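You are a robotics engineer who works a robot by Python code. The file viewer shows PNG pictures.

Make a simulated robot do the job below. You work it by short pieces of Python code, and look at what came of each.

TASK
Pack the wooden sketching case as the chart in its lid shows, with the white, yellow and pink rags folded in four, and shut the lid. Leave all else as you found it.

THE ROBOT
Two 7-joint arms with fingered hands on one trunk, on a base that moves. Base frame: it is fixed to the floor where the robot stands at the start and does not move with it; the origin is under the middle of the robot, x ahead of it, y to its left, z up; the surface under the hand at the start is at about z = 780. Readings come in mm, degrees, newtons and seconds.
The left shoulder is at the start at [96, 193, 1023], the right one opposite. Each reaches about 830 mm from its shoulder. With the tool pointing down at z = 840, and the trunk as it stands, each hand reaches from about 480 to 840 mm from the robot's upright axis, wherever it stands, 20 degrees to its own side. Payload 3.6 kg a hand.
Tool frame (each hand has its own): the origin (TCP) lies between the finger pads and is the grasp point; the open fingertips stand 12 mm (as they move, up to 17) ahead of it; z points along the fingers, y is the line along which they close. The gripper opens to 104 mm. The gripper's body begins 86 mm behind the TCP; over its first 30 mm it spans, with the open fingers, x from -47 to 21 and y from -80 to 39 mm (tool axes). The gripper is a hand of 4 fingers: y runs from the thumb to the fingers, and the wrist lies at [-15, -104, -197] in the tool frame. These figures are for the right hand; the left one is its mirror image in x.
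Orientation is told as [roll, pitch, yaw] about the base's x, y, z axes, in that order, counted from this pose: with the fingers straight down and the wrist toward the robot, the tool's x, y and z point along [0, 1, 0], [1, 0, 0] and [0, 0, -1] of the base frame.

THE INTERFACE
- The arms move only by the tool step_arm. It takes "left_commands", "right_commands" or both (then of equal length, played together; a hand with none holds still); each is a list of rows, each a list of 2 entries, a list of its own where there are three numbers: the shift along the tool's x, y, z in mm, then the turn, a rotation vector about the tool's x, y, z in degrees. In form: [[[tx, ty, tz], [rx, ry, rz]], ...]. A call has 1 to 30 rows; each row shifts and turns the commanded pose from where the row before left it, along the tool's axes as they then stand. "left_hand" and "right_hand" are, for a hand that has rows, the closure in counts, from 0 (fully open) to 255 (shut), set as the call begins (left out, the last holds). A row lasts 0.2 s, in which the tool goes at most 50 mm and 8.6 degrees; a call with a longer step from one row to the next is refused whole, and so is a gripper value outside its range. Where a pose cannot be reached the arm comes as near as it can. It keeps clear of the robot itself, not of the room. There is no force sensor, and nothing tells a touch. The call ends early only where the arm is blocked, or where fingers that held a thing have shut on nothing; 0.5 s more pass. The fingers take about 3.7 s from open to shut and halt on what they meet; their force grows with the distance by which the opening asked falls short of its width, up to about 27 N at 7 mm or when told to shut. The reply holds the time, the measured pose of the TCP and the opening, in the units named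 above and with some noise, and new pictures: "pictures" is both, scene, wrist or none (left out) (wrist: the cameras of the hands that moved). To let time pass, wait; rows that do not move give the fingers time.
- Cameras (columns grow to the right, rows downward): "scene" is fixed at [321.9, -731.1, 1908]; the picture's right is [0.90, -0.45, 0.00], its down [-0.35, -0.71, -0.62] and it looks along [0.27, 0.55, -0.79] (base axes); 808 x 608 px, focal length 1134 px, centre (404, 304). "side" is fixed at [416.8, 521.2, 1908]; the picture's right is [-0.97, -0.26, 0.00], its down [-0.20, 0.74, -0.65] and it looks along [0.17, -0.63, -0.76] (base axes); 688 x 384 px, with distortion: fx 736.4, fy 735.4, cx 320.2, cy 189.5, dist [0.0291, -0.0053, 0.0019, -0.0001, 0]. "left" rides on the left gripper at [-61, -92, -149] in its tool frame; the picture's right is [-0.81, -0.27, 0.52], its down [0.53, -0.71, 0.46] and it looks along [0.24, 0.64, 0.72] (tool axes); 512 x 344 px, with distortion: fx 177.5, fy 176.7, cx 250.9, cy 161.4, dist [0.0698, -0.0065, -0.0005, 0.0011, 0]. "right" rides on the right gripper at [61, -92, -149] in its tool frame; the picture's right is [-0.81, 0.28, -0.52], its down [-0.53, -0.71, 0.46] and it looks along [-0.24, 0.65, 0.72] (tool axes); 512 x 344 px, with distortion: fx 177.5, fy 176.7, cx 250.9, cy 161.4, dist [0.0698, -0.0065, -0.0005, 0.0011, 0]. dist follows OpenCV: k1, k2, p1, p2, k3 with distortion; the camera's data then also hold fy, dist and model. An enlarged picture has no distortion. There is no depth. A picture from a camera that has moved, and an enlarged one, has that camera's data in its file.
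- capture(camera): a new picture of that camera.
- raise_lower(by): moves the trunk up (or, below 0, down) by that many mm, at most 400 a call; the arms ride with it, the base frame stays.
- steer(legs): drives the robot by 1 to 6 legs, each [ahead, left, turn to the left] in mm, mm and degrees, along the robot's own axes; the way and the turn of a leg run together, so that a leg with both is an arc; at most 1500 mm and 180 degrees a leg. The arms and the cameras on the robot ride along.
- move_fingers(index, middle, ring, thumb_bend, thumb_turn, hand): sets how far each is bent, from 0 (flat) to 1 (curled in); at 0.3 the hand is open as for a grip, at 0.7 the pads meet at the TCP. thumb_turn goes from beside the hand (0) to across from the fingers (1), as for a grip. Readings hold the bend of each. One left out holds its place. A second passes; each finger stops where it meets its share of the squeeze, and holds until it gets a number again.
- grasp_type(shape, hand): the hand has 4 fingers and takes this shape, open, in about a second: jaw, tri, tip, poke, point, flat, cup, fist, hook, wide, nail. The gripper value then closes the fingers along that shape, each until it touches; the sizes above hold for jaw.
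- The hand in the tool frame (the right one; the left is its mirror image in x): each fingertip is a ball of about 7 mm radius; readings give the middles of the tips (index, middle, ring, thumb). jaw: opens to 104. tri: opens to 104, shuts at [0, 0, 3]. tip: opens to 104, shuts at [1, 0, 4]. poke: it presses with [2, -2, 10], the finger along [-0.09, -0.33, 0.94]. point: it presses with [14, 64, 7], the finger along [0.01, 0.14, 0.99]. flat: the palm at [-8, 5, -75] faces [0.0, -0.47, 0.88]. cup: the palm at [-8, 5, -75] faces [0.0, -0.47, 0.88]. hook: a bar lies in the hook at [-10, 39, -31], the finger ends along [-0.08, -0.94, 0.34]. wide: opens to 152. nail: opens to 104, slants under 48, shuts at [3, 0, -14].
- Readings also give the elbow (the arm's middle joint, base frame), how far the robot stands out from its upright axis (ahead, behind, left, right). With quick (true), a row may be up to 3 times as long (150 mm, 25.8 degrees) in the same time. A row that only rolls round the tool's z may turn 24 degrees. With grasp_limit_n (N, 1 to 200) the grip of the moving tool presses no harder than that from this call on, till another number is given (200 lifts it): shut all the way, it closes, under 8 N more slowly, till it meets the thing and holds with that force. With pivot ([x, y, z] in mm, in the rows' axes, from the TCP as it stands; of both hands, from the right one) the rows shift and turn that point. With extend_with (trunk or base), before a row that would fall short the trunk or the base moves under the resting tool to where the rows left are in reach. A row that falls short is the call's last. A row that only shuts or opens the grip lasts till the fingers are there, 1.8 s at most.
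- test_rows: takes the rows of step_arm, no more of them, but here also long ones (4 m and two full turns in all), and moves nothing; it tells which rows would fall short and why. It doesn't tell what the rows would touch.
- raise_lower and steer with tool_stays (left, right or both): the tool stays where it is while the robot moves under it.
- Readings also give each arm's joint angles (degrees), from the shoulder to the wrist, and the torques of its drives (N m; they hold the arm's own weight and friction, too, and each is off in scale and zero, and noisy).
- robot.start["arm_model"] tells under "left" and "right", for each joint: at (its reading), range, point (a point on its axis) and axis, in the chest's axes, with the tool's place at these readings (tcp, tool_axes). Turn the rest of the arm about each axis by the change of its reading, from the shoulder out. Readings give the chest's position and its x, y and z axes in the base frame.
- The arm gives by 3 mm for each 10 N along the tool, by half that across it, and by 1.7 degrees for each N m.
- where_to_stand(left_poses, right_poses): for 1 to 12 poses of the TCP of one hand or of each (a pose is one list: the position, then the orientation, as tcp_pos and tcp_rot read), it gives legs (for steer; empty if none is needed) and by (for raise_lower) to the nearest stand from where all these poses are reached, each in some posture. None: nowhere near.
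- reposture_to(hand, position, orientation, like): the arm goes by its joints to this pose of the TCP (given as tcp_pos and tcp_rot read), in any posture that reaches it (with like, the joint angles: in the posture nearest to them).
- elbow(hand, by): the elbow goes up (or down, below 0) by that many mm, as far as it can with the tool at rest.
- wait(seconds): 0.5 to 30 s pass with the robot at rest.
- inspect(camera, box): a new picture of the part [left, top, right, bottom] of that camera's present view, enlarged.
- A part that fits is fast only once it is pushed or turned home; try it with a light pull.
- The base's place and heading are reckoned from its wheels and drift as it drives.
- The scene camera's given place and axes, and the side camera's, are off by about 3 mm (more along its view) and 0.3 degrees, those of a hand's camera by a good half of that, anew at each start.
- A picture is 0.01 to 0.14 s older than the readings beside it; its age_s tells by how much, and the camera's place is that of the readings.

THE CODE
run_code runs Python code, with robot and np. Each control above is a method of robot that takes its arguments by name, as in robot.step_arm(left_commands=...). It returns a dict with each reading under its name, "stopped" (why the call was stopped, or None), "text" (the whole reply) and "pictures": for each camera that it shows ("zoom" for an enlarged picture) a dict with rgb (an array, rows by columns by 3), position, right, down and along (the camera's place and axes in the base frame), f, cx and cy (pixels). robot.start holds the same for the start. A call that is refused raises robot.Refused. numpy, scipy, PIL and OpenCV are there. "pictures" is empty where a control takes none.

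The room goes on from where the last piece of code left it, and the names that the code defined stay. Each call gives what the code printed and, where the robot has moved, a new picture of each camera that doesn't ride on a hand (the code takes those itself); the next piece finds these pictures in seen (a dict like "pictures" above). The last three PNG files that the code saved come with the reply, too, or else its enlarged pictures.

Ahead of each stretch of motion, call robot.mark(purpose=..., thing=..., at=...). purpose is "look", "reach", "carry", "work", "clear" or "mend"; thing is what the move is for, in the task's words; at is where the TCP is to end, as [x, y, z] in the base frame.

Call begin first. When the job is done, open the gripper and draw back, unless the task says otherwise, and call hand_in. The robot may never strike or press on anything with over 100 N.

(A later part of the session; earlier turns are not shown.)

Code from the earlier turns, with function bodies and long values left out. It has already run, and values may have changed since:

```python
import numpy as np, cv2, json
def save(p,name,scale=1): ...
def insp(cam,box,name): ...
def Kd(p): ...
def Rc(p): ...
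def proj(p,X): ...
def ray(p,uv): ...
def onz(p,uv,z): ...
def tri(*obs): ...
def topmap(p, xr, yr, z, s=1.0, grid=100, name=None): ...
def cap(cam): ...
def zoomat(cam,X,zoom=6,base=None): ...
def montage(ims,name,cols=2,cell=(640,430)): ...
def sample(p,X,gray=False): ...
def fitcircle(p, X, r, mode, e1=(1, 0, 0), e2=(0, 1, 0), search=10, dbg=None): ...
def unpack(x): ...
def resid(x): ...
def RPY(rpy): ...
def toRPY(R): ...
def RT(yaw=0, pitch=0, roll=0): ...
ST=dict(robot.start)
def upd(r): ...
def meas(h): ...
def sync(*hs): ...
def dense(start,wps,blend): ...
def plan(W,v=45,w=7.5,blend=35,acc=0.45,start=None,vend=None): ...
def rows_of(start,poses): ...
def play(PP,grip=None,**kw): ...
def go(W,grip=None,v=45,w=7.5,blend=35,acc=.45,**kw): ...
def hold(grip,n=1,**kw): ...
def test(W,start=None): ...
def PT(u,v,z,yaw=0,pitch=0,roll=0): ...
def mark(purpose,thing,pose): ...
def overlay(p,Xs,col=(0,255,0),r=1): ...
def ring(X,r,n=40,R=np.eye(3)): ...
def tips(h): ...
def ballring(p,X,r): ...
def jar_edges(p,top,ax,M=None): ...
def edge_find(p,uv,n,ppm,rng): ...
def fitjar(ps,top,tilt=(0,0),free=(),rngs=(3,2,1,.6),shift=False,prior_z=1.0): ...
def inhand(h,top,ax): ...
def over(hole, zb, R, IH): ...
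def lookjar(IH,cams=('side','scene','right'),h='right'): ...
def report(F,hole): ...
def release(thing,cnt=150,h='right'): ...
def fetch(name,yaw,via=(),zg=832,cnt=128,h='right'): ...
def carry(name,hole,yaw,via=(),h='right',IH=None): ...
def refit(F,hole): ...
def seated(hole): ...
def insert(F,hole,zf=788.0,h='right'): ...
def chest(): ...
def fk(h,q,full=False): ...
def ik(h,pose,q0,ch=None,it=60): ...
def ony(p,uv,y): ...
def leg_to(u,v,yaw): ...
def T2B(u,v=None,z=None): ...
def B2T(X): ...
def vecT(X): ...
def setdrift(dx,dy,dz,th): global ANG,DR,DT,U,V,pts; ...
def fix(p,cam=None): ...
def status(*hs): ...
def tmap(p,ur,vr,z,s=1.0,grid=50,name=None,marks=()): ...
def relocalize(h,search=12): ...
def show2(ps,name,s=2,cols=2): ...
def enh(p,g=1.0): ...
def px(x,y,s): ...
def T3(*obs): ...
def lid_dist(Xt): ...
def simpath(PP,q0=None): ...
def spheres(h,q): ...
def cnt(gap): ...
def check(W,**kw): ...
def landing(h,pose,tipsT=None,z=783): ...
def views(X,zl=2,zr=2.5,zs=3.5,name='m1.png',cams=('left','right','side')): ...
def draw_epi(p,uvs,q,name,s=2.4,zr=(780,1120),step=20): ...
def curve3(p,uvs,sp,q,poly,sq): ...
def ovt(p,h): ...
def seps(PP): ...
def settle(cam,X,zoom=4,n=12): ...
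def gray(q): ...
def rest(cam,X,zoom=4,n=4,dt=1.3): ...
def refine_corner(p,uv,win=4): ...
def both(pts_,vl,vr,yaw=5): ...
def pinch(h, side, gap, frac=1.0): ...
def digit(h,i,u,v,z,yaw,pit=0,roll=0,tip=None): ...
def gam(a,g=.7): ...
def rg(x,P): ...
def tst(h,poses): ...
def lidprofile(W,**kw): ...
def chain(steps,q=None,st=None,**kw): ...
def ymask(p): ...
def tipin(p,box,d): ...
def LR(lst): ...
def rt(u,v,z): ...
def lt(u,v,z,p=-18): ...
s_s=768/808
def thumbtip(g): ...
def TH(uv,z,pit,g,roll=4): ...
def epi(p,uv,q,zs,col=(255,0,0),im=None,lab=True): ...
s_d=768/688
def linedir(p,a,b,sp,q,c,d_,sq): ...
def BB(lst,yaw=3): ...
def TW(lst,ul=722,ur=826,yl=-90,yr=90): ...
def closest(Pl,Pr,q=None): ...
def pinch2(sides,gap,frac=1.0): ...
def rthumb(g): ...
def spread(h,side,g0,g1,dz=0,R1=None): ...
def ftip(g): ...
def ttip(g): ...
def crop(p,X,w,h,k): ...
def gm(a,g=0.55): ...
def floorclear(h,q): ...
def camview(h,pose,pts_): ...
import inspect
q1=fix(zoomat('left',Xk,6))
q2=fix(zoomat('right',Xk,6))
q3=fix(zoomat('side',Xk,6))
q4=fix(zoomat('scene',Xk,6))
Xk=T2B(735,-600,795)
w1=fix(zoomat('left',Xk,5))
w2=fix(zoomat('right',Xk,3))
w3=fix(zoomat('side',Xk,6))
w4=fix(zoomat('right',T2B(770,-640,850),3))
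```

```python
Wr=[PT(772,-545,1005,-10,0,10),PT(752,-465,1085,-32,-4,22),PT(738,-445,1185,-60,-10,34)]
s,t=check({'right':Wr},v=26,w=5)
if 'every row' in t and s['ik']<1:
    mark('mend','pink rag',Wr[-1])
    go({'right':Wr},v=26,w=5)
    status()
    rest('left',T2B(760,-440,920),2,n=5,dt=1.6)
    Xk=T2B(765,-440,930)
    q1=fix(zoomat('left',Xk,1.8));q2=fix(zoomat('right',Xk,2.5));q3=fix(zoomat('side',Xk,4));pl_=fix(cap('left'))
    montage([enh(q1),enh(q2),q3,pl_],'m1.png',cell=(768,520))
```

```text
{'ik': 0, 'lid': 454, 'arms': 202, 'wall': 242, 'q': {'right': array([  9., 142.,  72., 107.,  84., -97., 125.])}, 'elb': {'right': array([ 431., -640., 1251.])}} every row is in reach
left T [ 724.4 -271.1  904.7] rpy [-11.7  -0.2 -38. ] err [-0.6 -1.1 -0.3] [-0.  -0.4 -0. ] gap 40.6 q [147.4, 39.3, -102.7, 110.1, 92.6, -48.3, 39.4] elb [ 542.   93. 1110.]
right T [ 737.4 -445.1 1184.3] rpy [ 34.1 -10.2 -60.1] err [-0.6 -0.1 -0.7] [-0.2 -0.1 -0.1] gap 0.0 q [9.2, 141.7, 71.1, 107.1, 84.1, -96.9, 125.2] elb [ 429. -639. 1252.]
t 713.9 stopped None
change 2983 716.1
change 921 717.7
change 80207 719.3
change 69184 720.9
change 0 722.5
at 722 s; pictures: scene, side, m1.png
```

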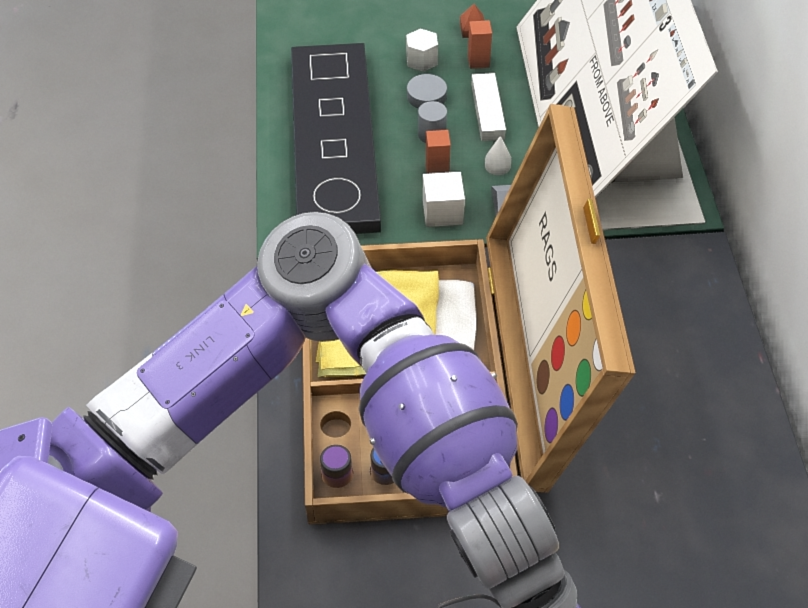

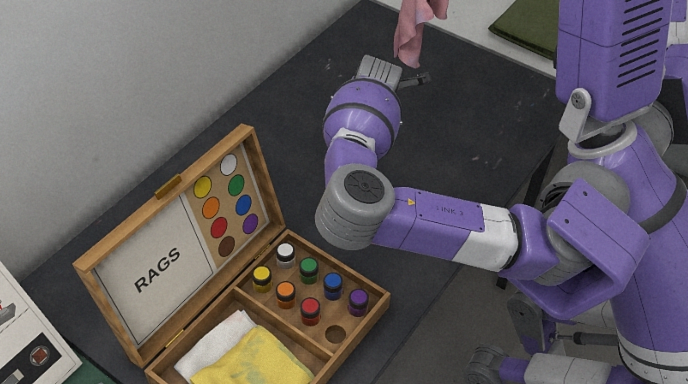

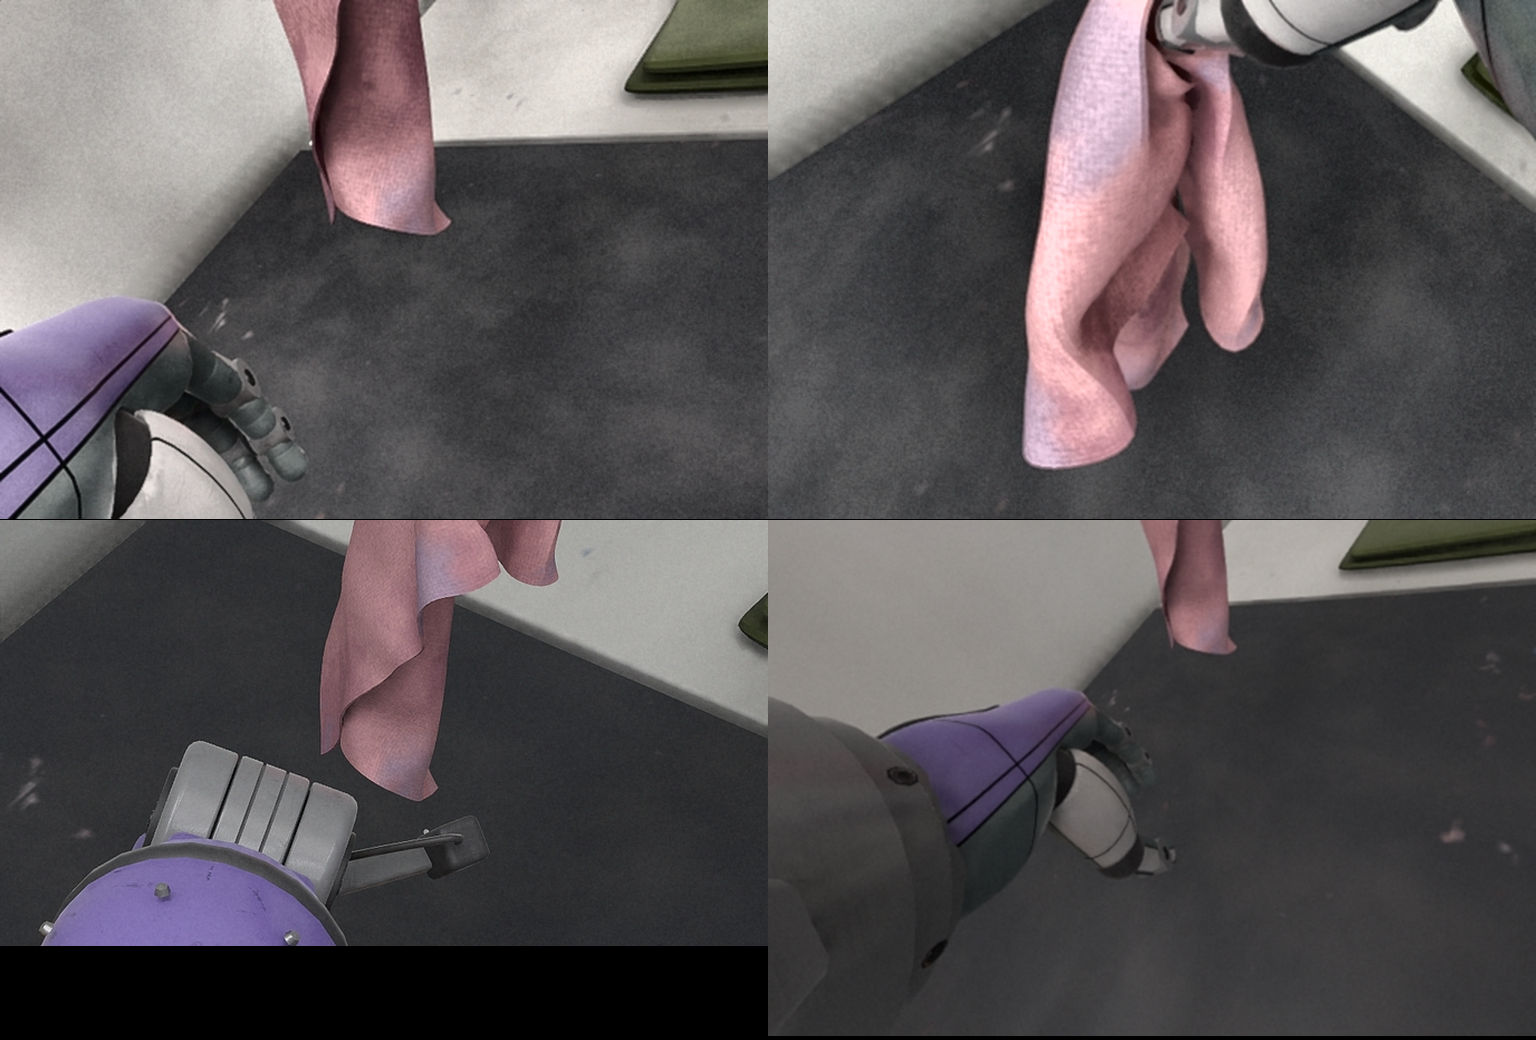

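```python
sd=768/688
K1=T3((q1,px(332,223,1.5)),(q3,px(322,234,sd)))
K2=T3((q1,px(451,221,1.5)),(q3,px(438,269,sd)))
K2=T3((q1,px(451,221,1.5)),(q3,px(438,269,sd)),(q2,px(1188-768,325,1.5)))
Xk=(K1+K2)/2+np.array([0,0,25])
w1=fix(zoomat('left',Xk,4.5));w2=fix(zoomat('right',Xk,6));w3=fix(zoomat('side',Xk,6));w4=fix(zoomat('scene',Xk,5))
montage([enh(w1),enh(w2),enh(w3),w4],'m1.png',cell=(768,520))
print(s_d,s_s)
```

```text
[ 789.5 -414.5  920.9] [0.6, 0.6]
[ 739.1 -438.5  908.6] [0.6, 0.6]
[ 744.3 -449.5  899.5] [0.8, 1.1, 0.6]
1.1162790697674418 0.9504950495049505
at 722 s; pictures: m1.png
```

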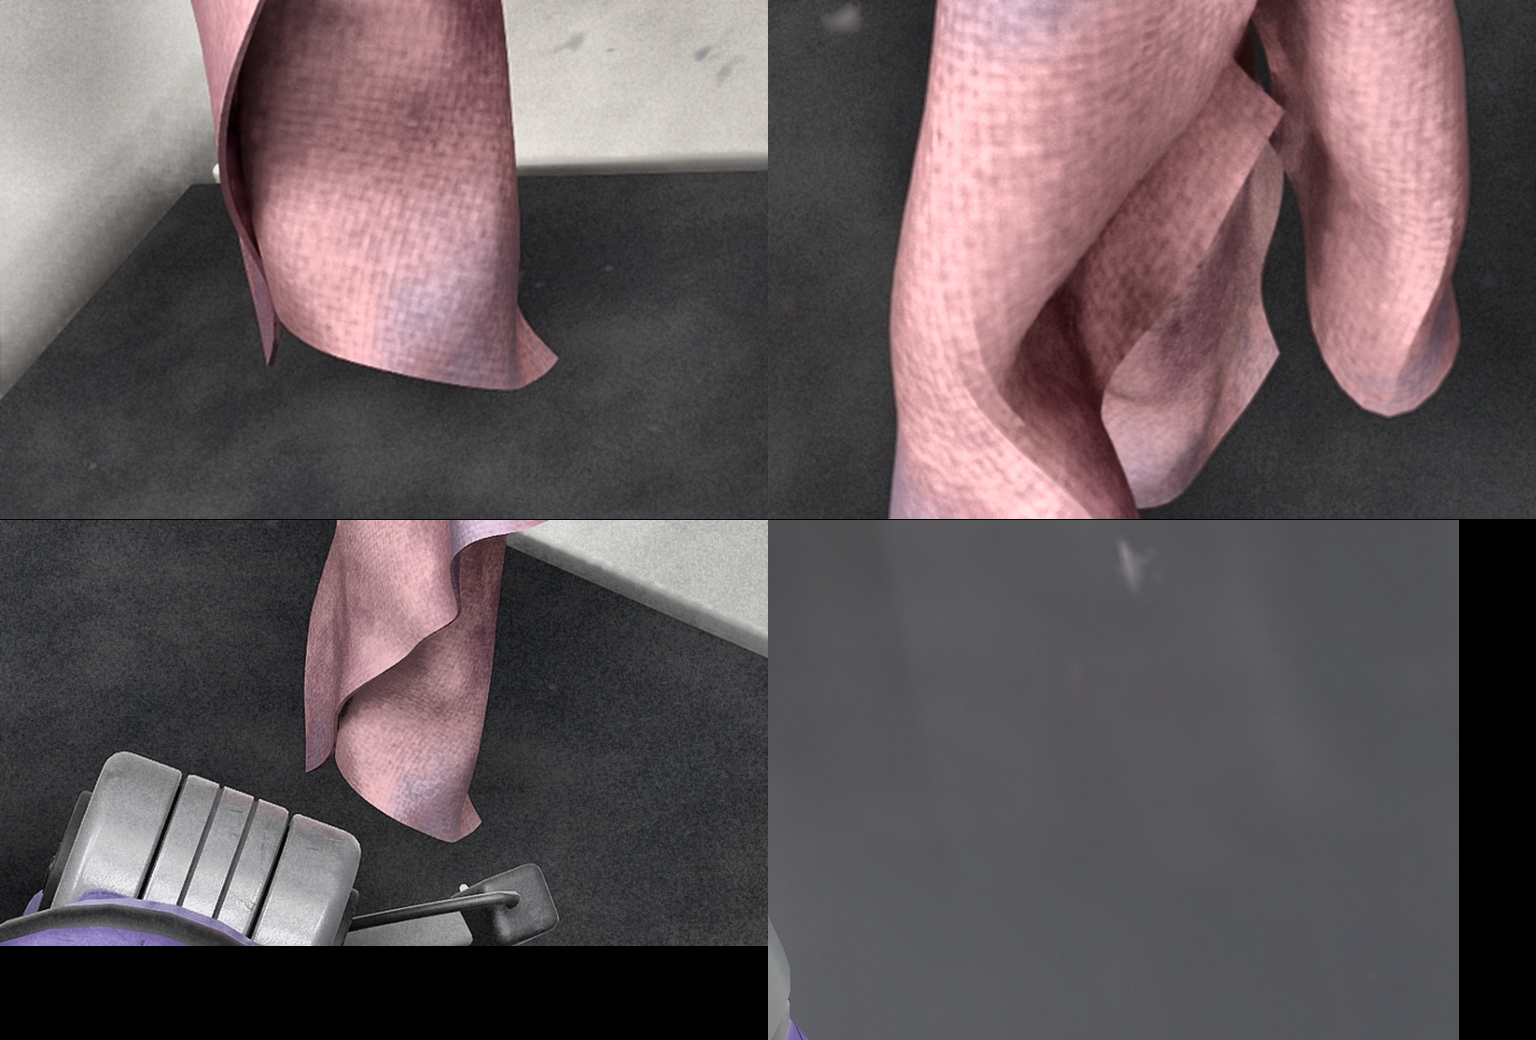

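```python
K2=T3((w1,px(558,358,1.5)),(w3,px(481,822-520,s_d)),(w2,px(1280-768,354,1.5)))
K1a=T3((w1,px(270,366,1.5)),(w3,px(306,772-520,s_d)))
w2b=fix(zoomat('right',K1a+np.array([0,0,10]),6))
im=np.ascontiguousarray(enh(w2b)['rgb'])
o_,d_=ray(w1,px(270,366,1.5))
for t_ in np.arange(-60,61,10):
    X_=K1a+d_*t_;w_=proj(w2b,X_);cv2.circle(im,(int(w_[0]),int(w_[1])),1,(0,255,0),-1);cv2.putText(im,str(int(B2T(X_)[1])),(int(w_[0])+2,int(w_[1])-2),0,0.3,(0,255,0),1)
print(B2T(np.array(w1['position'])).round(),B2T(np.array(w2b['position'])).round(),B2T(np.array(w3['position'])).round())
montage([im,enh(w2b)],'m1.png',cols=2,cell=(768,520))
```

```text
[ 744.4 -449.5  899.5] [0.5, 1.1, 0.9]
[ 791.1 -416.5  918.4] [0.6, 0.6]
[ 634. -236. 1063.] [ 650. -358. 1323.] [ 195.  638. 1907.]
at 722 s; pictures: m1.png
```

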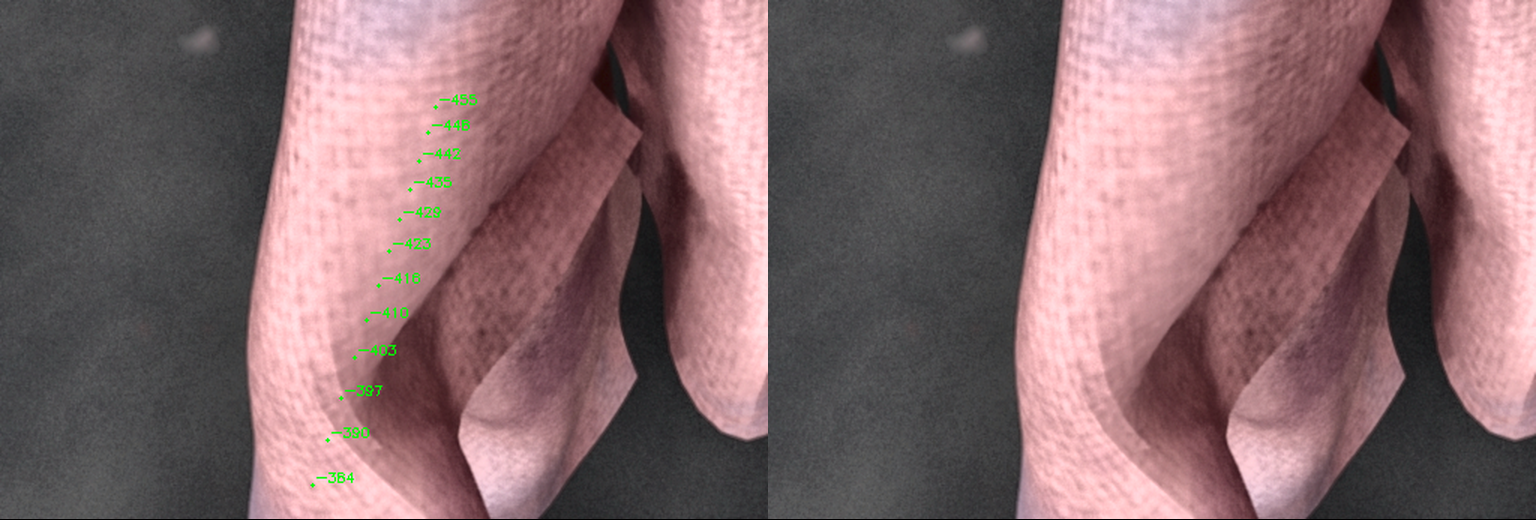

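```python
K2b=T3((w1,px(558,358,1.5)),(w3,px(481,822-520,s_d)))
F2=T3((w1,px(515,390,1.5)),(w3,px(452,842-520,s_d)),(w2,px(1165-768,505,1.5)))
K1=K1a+(K2-K2b);print('K1',B2T(K1).round(1))
for xy in[(275,320),(300,343),(350,364),(420,380),(515,390)]:
    print(xy,[B2T(onz(w1,px(*xy,1.5),z_)).round().tolist() for z_ in(900,910,920)])
for xy in[(325,758),(337,755),(345,782),(380,812),(452,842)]:
    print('side',xy,[B2T(onz(w3,px(xy[0],xy[1]-520,s_d),z_)).round().tolist() for z_ in(900,910,920)])
k=B2T(K1)
for yaw in(10,25,40):
  for rl in(-55,-65):
    R_=RT(yaw,0,rl);G=(K1+np.array([0,0,16.])+R_[:,2]*8,R_);Pg=(G[0]-R_[:,2]*65,R_)
    s=simpath(plan({'left':[Pg,G]}));print(yaw,rl,B2T(Pg[0]).round(),s,floorclear('left',s['q']['left']))
```

```text
[ 741.6 -443.   904.9] [0.6, 0.6]
[ 734.8 -411.7  921.5] [1.3, 0.4, 0.9]
K1 [ 793.9 -423.   913. ]
(275, 320) [[820.0, -457.0, 900.0], [809.0, -444.0, 910.0], [797.0, -430.0, 920.0]]
(300, 343) [[808.0, -449.0, 900.0], [797.0, -436.0, 910.0], [787.0, -423.0, 920.0]]
(350, 364) [[791.0, -443.0, 900.0], [781.0, -430.0, 910.0], [772.0, -418.0, 920.0]]
(420, 380) [[771.0, -440.0, 900.0], [763.0, -427.0, 910.0], [754.0, -414.0, 920.0]]
(515, 390) [[749.0, -439.0, 900.0], [742.0, -426.0, 910.0], [735.0, -414.0, 920.0]]
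side (325, 758) [[801.0, -445.0, 900.0], [795.0, -434.0, 910.0], [789.0, -423.0, 920.0]]
side (337, 755) [[799.0, -448.0, 900.0], [793.0, -437.0, 910.0], [787.0, -427.0, 920.0]]
side (345, 782) [[789.0, -439.0, 900.0], [784.0, -428.0, 910.0], [778.0, -417.0, 920.0]]
side (380, 812) [[773.0, -433.0, 900.0], [767.0, -422.0, 910.0], [761.0, -412.0, 920.0]]
side (452, 842) [[747.0, -434.0, 900.0], [741.0, -424.0, 910.0], [736.0, -413.0, 920.0]]
10 -55 [ 786. -377.  962.] {'ik': 0, 'lid': 121, 'arms': 123, 'wall': 231, 'q': {'left': array([130.,  21., -93., 104.,  36., -50., 136.])}, 'elb': {'left': array([ 599.,    2., 1038.])}} [(140, 19), (143, 4), (144, 15)]
10 -65 [ 785. -372.  953.] {'ik': 0, 'lid': 112, 'arms': 149, 'wall': 232, 'q': {'left': array([118.,  23., -85., 106.,  24., -47., 139.])}, 'elb': {'left': array([593.,  15., 980.])}} [(84, 4), (100, 3), (105, 5)]
25 -55 [ 774. -381.  962.] {'ik': 0, 'lid': 122, 'arms': 111, 'wall': 240, 'q': {'left': array([131.,  15., -95., 106.,  31., -69., 151.])}, 'elb': {'left': array([ 606.,  -31., 1047.])}} [(129, 19), (134, 15), (141, 20)]
25 -65 [ 772. -376.  953.] {'ik': 0, 'lid': 121, 'arms': 139, 'wall': 241, 'q': {'left': array([120.,  17., -89., 109.,  16., -68., 154.])}, 'elb': {'left': array([603., -17., 991.])}} [(94, 4), (111, 3), (124, 2)]
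40 -55 [ 764. -387.  962.] {'ik': 0, 'lid': 123, 'arms': 103, 'wall': 250, 'q': {'left': array([134.,   6., -97., 103.,  32., -85., 163.])}, 'elb': {'left': array([ 610.,  -77., 1059.])}} [(136, 19), (141, 15), (147, 20)]
40 -65 [ 761. -383.  953.] {'ik': 0, 'lid': 123, 'arms': 133, 'wall': 251, 'q': {'left': array([123.,   8., -92., 107.,  16., -87., 165.])}, 'elb': {'left': array([ 610.,  -65., 1006.])}} [(124, 4), (126, 15), (126, 19)]
at 722 s; pictures: none, as the robot has not moved
```

```python
a=enh(w1)['rgb'];b=enh(w3)['rgb']
A_=cv2.resize(a[int(0/1.5):int(400/1.5),int(150/1.5):int(400/1.5)],None,fx=3.5,fy=3.5,interpolation=cv2.INTER_CUBIC)
B_=cv2.resize(b[int(0/s_d):int(330/s_d),int(280/s_d):int(500/s_d)],None,fx=3.15,fy=3.15,interpolation=cv2.INTER_CUBIC)
montage([A_,B_],'m1.png',cols=2,cell=(640,935));print(A_.shape,B_.shape)
```

```text
(931, 581, 3) (929, 621, 3)
at 722 s; pictures: m1.png
```

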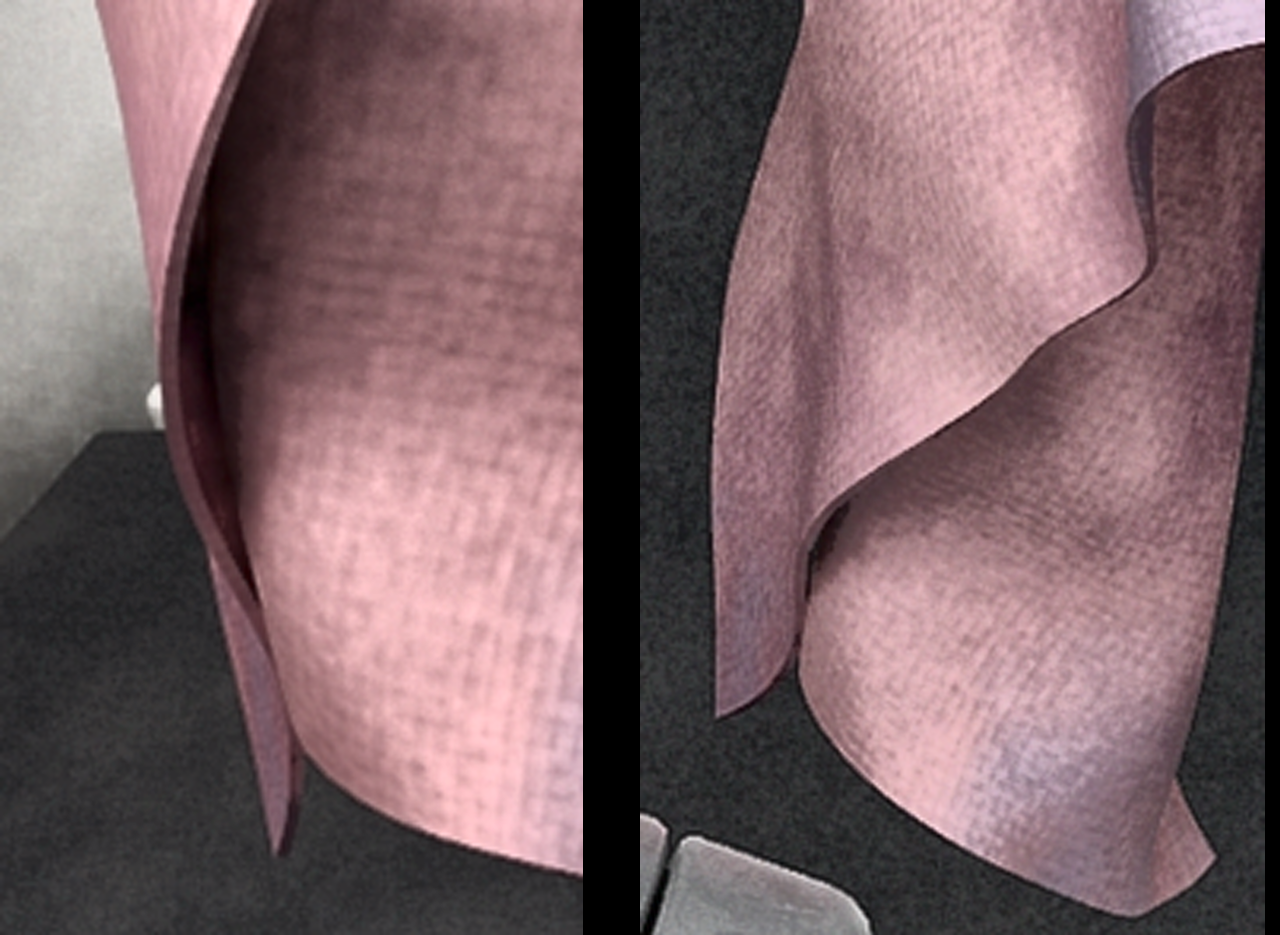

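```python
LA=[(100+X/3.515,Y/3.515) for X,Y in [(281,855),(300,795),(294,730),(275,655),(245,585),(200,510),(173,425),(170,340),(185,230),(215,120),(262,0)]]
SB=[(250+(X-640)/3.17,Y/3.17) for X,Y in [(717,718),(755,700),(782,672),(797,630),(802,570),(815,525),(850,488),(920,440),(990,392),(1040,345),(1110,298),(1145,272),(1152,230),(1135,170),(1135,120),(1165,75),(1210,53),(1262,42)]]
H1=curve3(w1,LA,1,w3,SB,1)
print(B2T(H1+(K2-K2b)).round())
LB=[(100+X/3.515,Y/3.515) for X,Y in [(300,745),(330,778),(380,812),(450,842),(580,875)]]
SC=[(250+(X-640)/3.17,Y/3.17) for X,Y in [(808,600),(800,660),(808,710),(840,755),(900,805),(980,855),(1060,895),(1135,917)]]
H2=curve3(w1,LB,1,w3,SC,1)
print(B2T(H2+(K2-K2b)).round())
```

```text
(179.94310099573258, 243.24324324324323) [ 788.5 -414.2  921.1] 0.2
(185.34850640113797, 226.17354196301565) [ 783.1 -412.5  928.6] 0.3
(183.6415362731152, 207.68136557610242) [ 779.6 -409.9  936.6] 0.2
(178.23613086770982, 186.34423897581792) [ 777.7 -407.9  944.6] 0.3
(169.70128022759602, 166.42958748221906) [ 776.5 -405.3  952.1] 0.4
(156.8990042674253, 145.09246088193456) [ 771.  -396.3  963.6] 0.2
(149.2176386913229, 120.9103840682788) [ 767.  -391.4  972.6] 0.3
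(148.3641536273115, 96.72830725462305) [ 763.1 -388.9  979.6] 0.2
(152.6315789473684, 65.43385490753911) [ 757.3 -386.1  987.6] 0.6
(161.1664295874822, 34.13940256045519) [ 753.  -386.1  993.6] 0.2
(174.53769559032716, 0.0) [ 748.4 -387.   999.1] 0.4
[[ 791. -421.  916.]
 [ 786. -419.  923.]
 [ 782. -416.  931.]
 [ 781. -414.  939.]
 [ 779. -412.  947.]
 [ 774. -403.  958.]
 [ 770. -398.  967.]
 [ 766. -395.  974.]
 [ 760. -393.  982.]
 [ 756. -393.  988.]
 [ 751. -394.  994.]]
(185.34850640113797, 211.94879089615932) [ 773.3 -402.6  940.6] 0.1
(193.88335704125177, 221.33712660028448) [ 739.1 -363.4  967.1] 0.1
(208.1081081081081, 231.0099573257468) [ 745.9 -375.6  955.6] 0.1
(228.02275960170695, 239.5448079658606) [ 747.5 -384.   947.1] 0.1
(265.00711237553344, 248.93314366998575) [ 739.9 -387.3  942.6] 0.2
[[ 776. -409.  935.]
 [ 742. -370.  962.]
 [ 749. -382.  950.]
 [ 750. -391.  942.]
 [ 743. -394.  937.]]
at 722 s; pictures: none, as the robot has not moved
```

```python
dirh=np.array([np.cos(np.radians(-50)),np.sin(np.radians(-50))])
g_=np.array([793,-423,938.])
Pg=PT(g_[0]-62*dirh[0],g_[1]-62*dirh[1],938,40,0,-68)
Gp=PT(*g_,40,0,-68)
Wl=[PT(722,-305,925,10,0,-45),Pg]
s,t=check({'left':Wl+[Gp]});print(floorclear('left',s['q']['left']))
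print(camview('left',Pg,[(791,-421,916),(770,-398,967)]),camview('left',Gp,[(791,-421,916),(770,-398,967)]))
if 'every row' in t and s['ik']<1:
    mark('reach','pink rag',Gp)
    go({'left':Wl},{'left':cnt(28)},v=30)
    status('left')
    Xk=K1+np.array([0,0,20.])
    x1=fix(zoomat('left',Xk,2.5));x3=fix(zoomat('side',Xk,6));x2=fix(zoomat('right',Xk,3));pl_=fix(cap('left'))
    montage([enh(x1),enh(x2),enh(x3),pl_],'m1.png',cell=(768,520))
```

```text
{'ik': 0, 'lid': 122, 'arms': 132, 'wall': 257, 'q': {'left': array([125.,  10., -94., 109.,  15., -88., 169.])}, 'elb': {'left': array([ 610.,  -57., 1015.])}} every row is in reach
[(128, 4), (131, 15), (134, 19)]
(array([ 607., -346., 1050.]), [([280, 210], 'ok', 'front'), ([291, 183], 'ok', 'front')]) (array([ 647., -394., 1050.]), [([240, 206], 'ok', 'front'), ([242, 171], 'ok', 'front')])
left T [ 751.2 -376.5  938.3] rpy [-68.1  -0.2  39.8] err [-2.  -1.   0.3] [-0.  -0.2 -0.2] gap 29.2 q [113.8, 17.6, -84.1, 124.3, 7.5, -96.3, 159.3] elb [597. -16. 960.]
t 726.0 stopped None
at 726 s; pictures: scene, side, m1.png
```

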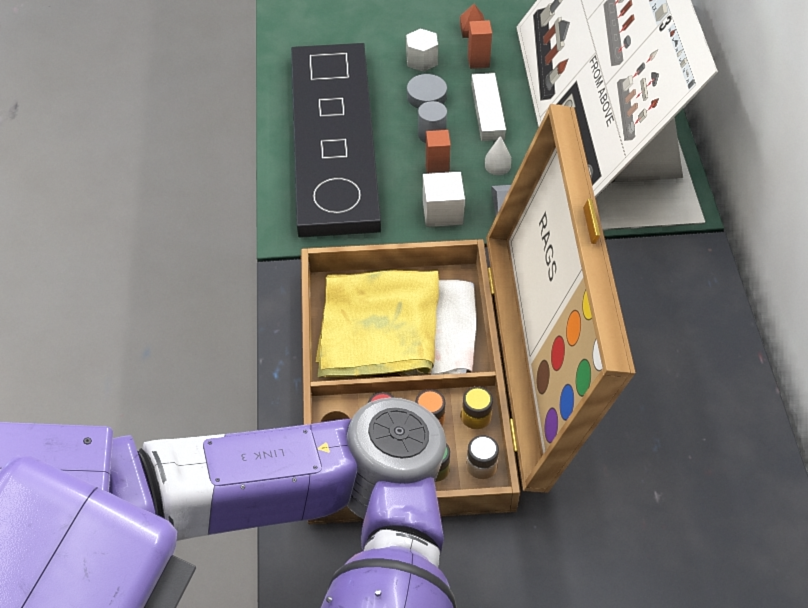

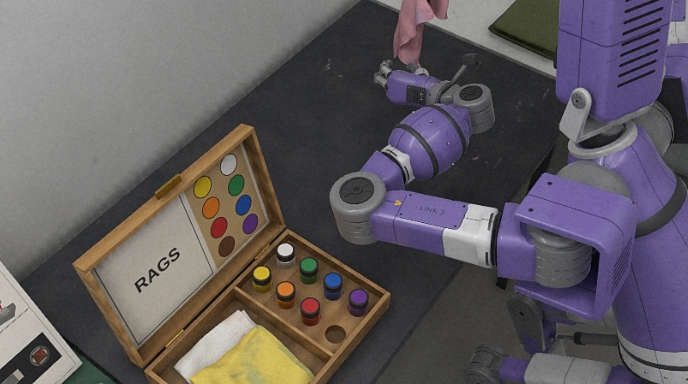

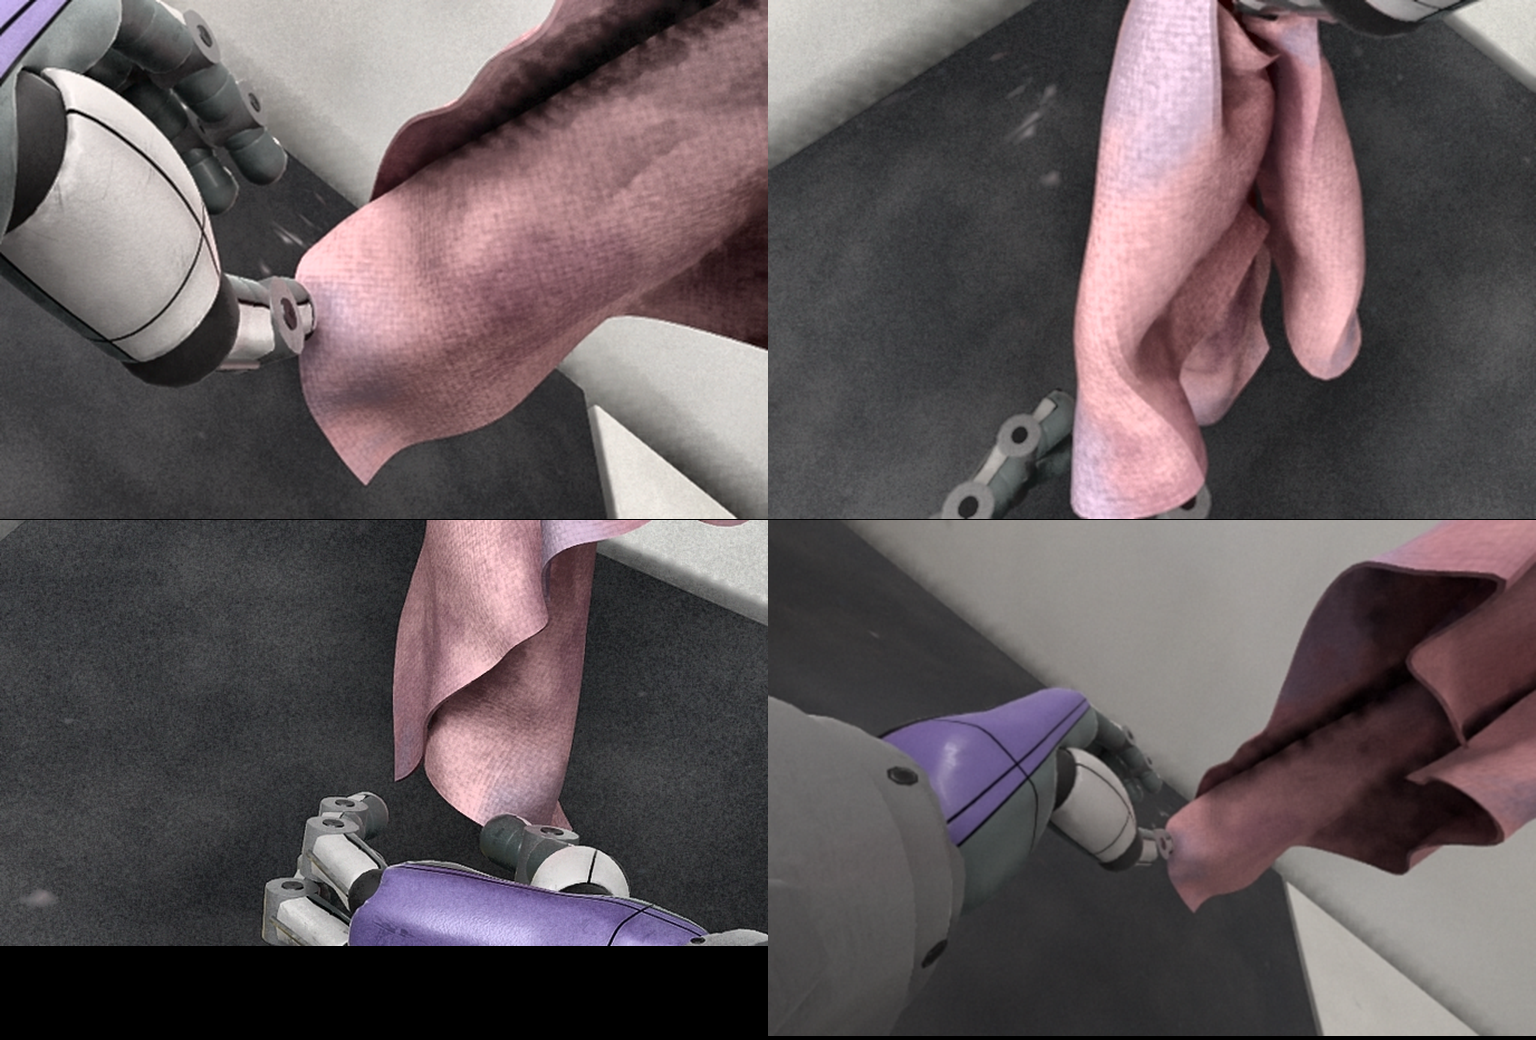

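```python
y1=fix(zoomat('left',T2B(770,-425,935),5))
LAfull=[(100+X/3.515,Y/3.515) for X,Y in [(281,855),(300,795),(294,730),(275,655),(245,585),(200,510),(173,425),(170,340),(185,230),(215,120),(262,0)]]
print('K1 hem');Hh1=curve3(x1,[(373,195),(378,168),(390,140),(410,121),(440,108),(465,95),(490,65)],1.5,w1,LAfull,1)
Mh=[(x_/1.5,y_/1.5) for x_,y_ in [(262,280),(275,318),(290,335),(320,352),(360,366),(420,380),(470,387),(515,390),(535,378),(558,358)]]
print('mid hem');Hh2=curve3(x1,[(297,278),(300,262),(315,245),(340,222),(301,365),(304,395),(330,440),(365,485)],1.5,w1,Mh,1)
K2=T3((w1,px(558,358,1.5)),(x1,px(365,485,1.5)),(w2,px(1280-768,354,1.5)))
print('K2 side hem');
print(B2T(tips('left')).round(1))
montage([enh(y1),enh(w1)],'m1.png',cols=2,cell=(768,520))
```

```text
K1 hem
(373, 195) [ 767.5 -393.5  961.6] 0.7
(378, 168) [ 764.1 -388.1  970.6] 0.2
(390, 140) [ 759.2 -383.8  981.1] 0.3
(410, 121) [ 753.4 -382.3  990.6] 0.2
(440, 108) [ 745.  -382.6 1000.6] 1.5
(465, 95) [ 748.7 -385.3 1005.1] 32.4
(490, 65) [ 751.9 -385.2 1012.6] 81.9
mid hem
(297, 278) [ 744.4 -389.1  941.6] 0.3
(300, 262) [ 747.8 -387.5  943.6] 0.2
(315, 245) [ 756.5 -389.5  944.6] 0.6
(340, 222) [ 765.4 -392.2  949.6] 0.2
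(301, 365) [ 735.  -403.5  928.1] 0.4
(304, 395) [ 721.  -403.2  934.6] 0.1
(330, 440) [ 735.9 -425.2  912.6] 4.9
(365, 485) [ 750.8 -452.8  891.1] 4.1
[ 743.8 -448.9  899.6] [0.9, 1.6, 1.0]
K2 side hem
[[ 771.8 -368.1  944.3]
 [ 766.9 -363.1  928.7]
 [ 707.8 -334.3  936.2]
 [ 736.9 -392.   936.2]]
at 726 s; pictures: m1.png
```

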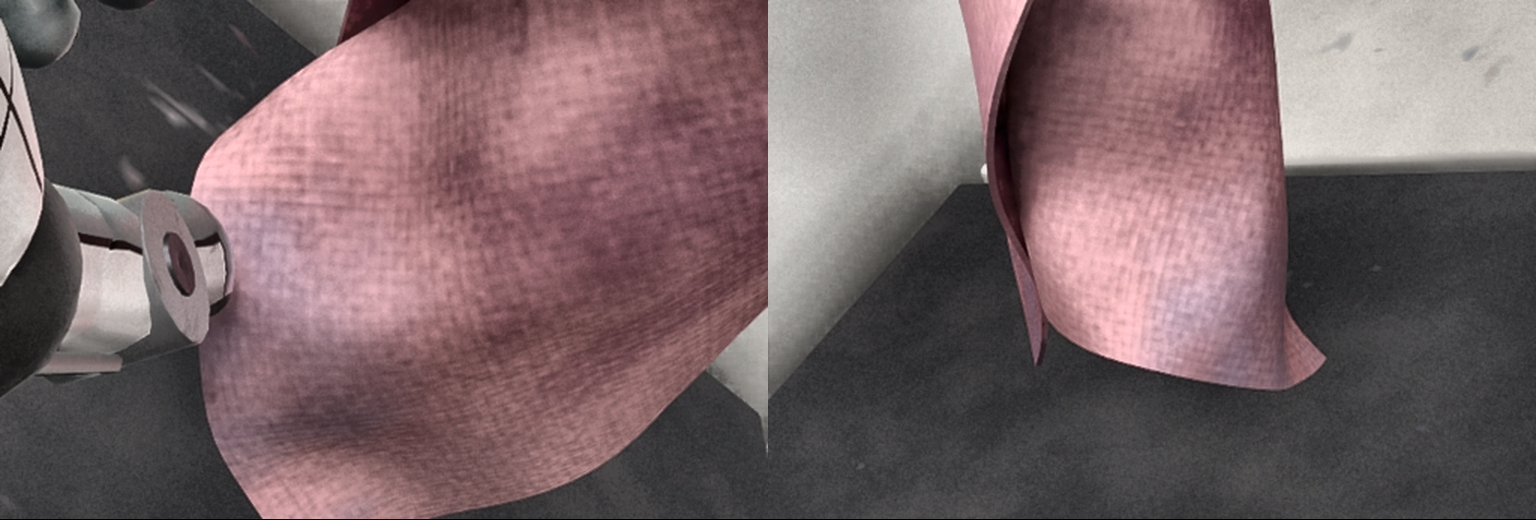

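```python
y2=fix(zoomat('right',K2+np.array([0,0,15.]),6));y1=fix(zoomat('left',K2+np.array([0,0,25.]),3.5))
montage([enh(y1),enh(y2)],'m1.png',cols=2,cell=(768,520))
```

```text
at 726 s; pictures: m1.png
```

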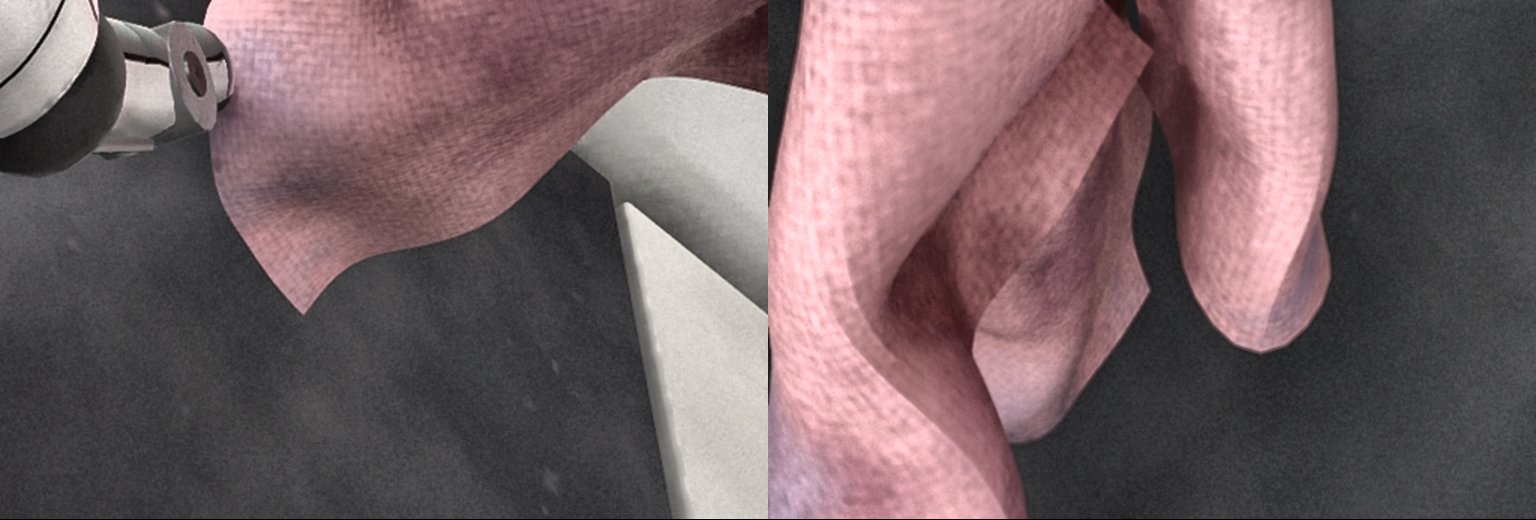

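```python
K2=T3((y1,px(304,315,1.5)),(y2,px(1150-768,291,1.5)))
Ha=curve3(y1,[(280,288),(255,255),(230,218),(214,180),(210,140),(210,110)],1.5,y2,[(x_-768,y_) for x_,y_ in [(1150,291),(1130,325),(1105,360),(1080,395),(1058,425),(1035,440),(1010,443)]],1.5)
print()
Hb=curve3(y1,[(325,287),(350,265),(400,251),(450,240),(495,218),(540,178)],1.5,y2,[(x_-768,y_) for x_,y_ in [(1150,291),(1142,265),(1134,235),(1134,205),(1142,170),(1151,135),(1150,105),(1140,80)]],1.5)
for yaw in(5,15):
  for rl in(-60,-68):
    Gp=PT(745,-446,923,yaw,0,rl);s=simpath(plan({'left':[PT(738,-385,915,yaw+5,0,rl),Gp]}));print(yaw,rl,s,floorclear('left',s['q']['left']))
```

```text
[ 743.8 -448.9  898.6] [0.9, 0.9]
(280, 288) [ 739.9 -437.2  905.1] 0.3
(255, 255) [ 737.4 -426.9  910.6] 0.4
(230, 218) [ 735.1 -416.6  916.6] 0.4
(214, 180) [ 736.6 -409.6  920.1] 0.7
(210, 140) [ 739.5 -404.3  924.6] 9.3
(210, 110) [ 740.3 -400.2  929.6] 23.6

(325, 287) [ 755.3 -453.3  897.1] 5.3
(350, 265) [ 752.7 -450.2  909.1] 7.2
(400, 251) [ 752.7 -453.3  920.6] 0.1
(450, 240) [ 755.5 -458.9  928.6] 0.2
(495, 218) [ 766.6 -468.4  931.6] 0.2
(540, 178) [ 747.7 -451.5  958.6] 0.2
5 -60 {'ik': 0, 'lid': 118, 'arms': 145, 'wall': 278, 'q': {'left': array([120.,  22., -86., 113.,  29., -52., 136.])}, 'elb': {'left': array([595.,  10., 992.])}} [(94, 4), (109, 3), (119, 5)]
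5 -68 {'ik': 0, 'lid': 117, 'arms': 166, 'wall': 278, 'q': {'left': array([116.,  24., -87., 114.,  18., -47., 145.])}, 'elb': {'left': array([589.,  20., 974.])}} [(73, 4), (92, 3), (93, 5)]
15 -60 {'ik': 0, 'lid': 118, 'arms': 144, 'wall': 285, 'q': {'left': array([118.,  18., -84., 115.,  22., -68., 143.])}, 'elb': {'left': array([600., -13., 981.])}} [(86, 4), (105, 3), (119, 2)]
15 -68 {'ik': 0, 'lid': 119, 'arms': 164, 'wall': 285, 'q': {'left': array([114.,  20., -86., 117.,  12., -63., 151.])}, 'elb': {'left': array([594.,  -2., 963.])}} [(63, 4), (86, 3), (94, 5)]
at 726 s; pictures: none, as the robot has not moved
```

```python
Gp=PT(746,-438,920,22,0,-62)
Wl=[PT(728,-377,921,26,0,-63),PT(733,-405,914,22,0,-62),Gp]
PP=plan({'left':Wl},v=14,blend=12)
q_=np.array(ST['left_joint angles'],float)
for ps in PP['left']:
    q_,e=ik('left',ps,q_,it=25);print(B2T(ps[0]).round(),floorclear('left',q_)[0],end='; ')
s,t=check({'left':Wl},v=14,blend=12)
if 'every row' in t and s['ik']<1:
    mark('reach','pink rag',Gp)
    go({'left':Wl},{'left':cnt(25)},v=14,blend=12)
    status('left');print(B2T(tips('left')).round(1))
    Xk=K2+np.array([0,0,20.])
    x1=fix(zoomat('left',Xk,3));x3=fix(zoomat('side',Xk,6));x2=fix(zoomat('right',Xk,5));pl_=fix(cap('left'))
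    montage([enh(x1),enh(x2),enh(x3),pl_],'m1.png',cell=(768,520))
```

```text
[ 751. -376.  936.] (64, 4); [ 743. -376.  931.] (64, 4); [ 733. -378.  924.] (66, 4); [ 730. -389.  918.] (68, 4); [ 733. -402.  915.] (68, 4); [ 737. -415.  916.] (69, 4); [ 742. -427.  918.] (73, 4); [ 745. -435.  919.] (75, 4); [ 746. -438.  920.] (76, 4); {'ik': 0, 'lid': 118, 'arms': 153, 'wall': 289, 'q': {'left': array([116.,  16., -85., 117.,  16., -76., 149.])}, 'elb': {'left': array([600., -22., 970.])}} every row is in reach
left T [ 744.1 -439.1  919.8] rpy [-62.2  -0.1  22.2] err [-1.9 -1.1 -0.2] [-0.2 -0.1  0.2] gap 25.7 q [109.3, 15.2, -78.6, 117.4, 13.9, -78.5, 142.7] elb [594. -27. 938.]
t 728.1 stopped None
[[ 765.7 -438.6  926.2]
 [ 762.7 -430.8  910.6]
 [ 715.6 -385.8  923.9]
 [ 727.  -449.4  918.2]]
at 729 s; pictures: scene, side, m1.png
```

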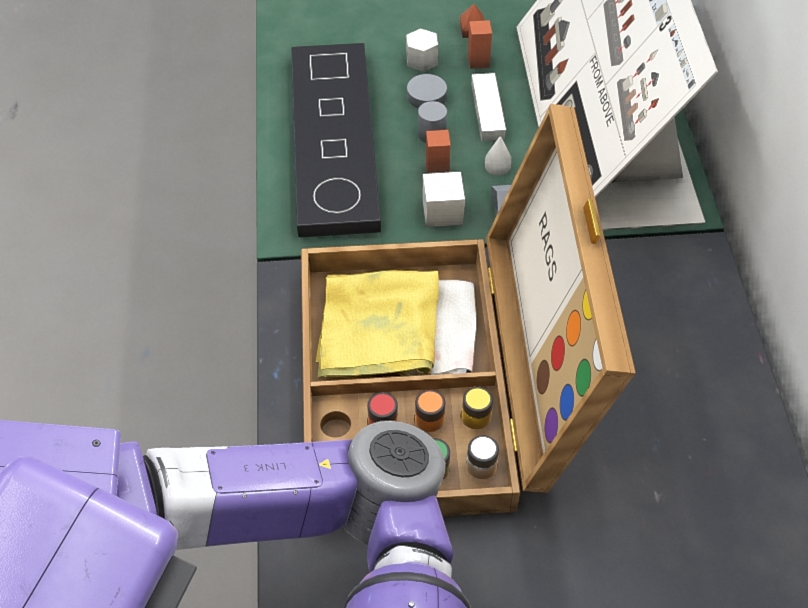

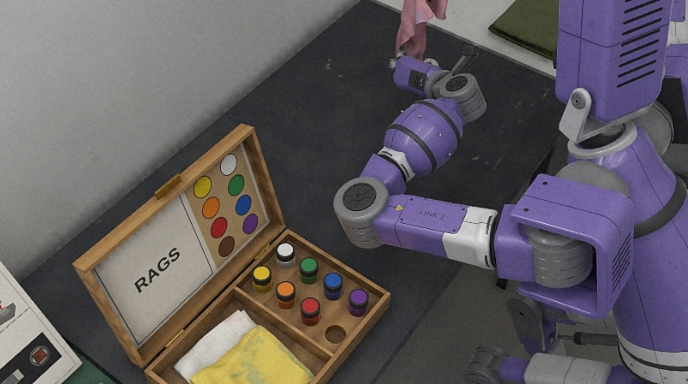

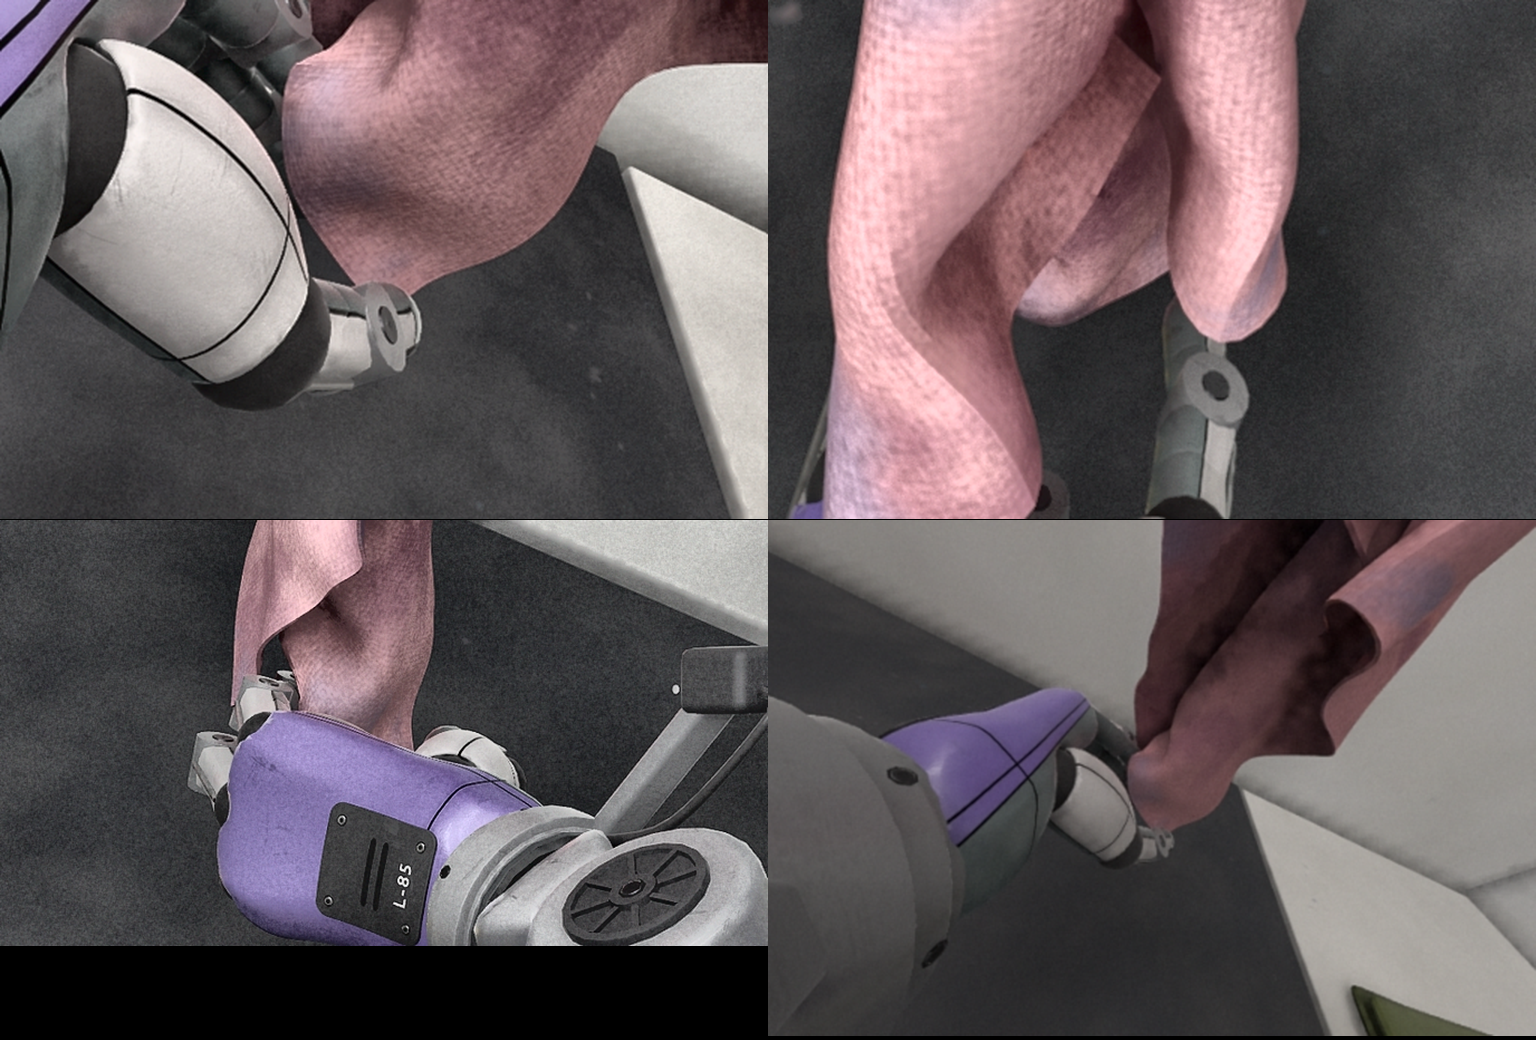

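```python
rest('left',K2,3,n=2,dt=1.0)
x1=fix(zoomat('left',Xk,4));x2=fix(zoomat('right',Xk,6))
montage([enh(x1),enh(x2)],'m1.png',cols=2,cell=(768,520))
```

```text
change 16756 730.0
change 34 731.0
at 731 s; pictures: scene, side, m1.png
```

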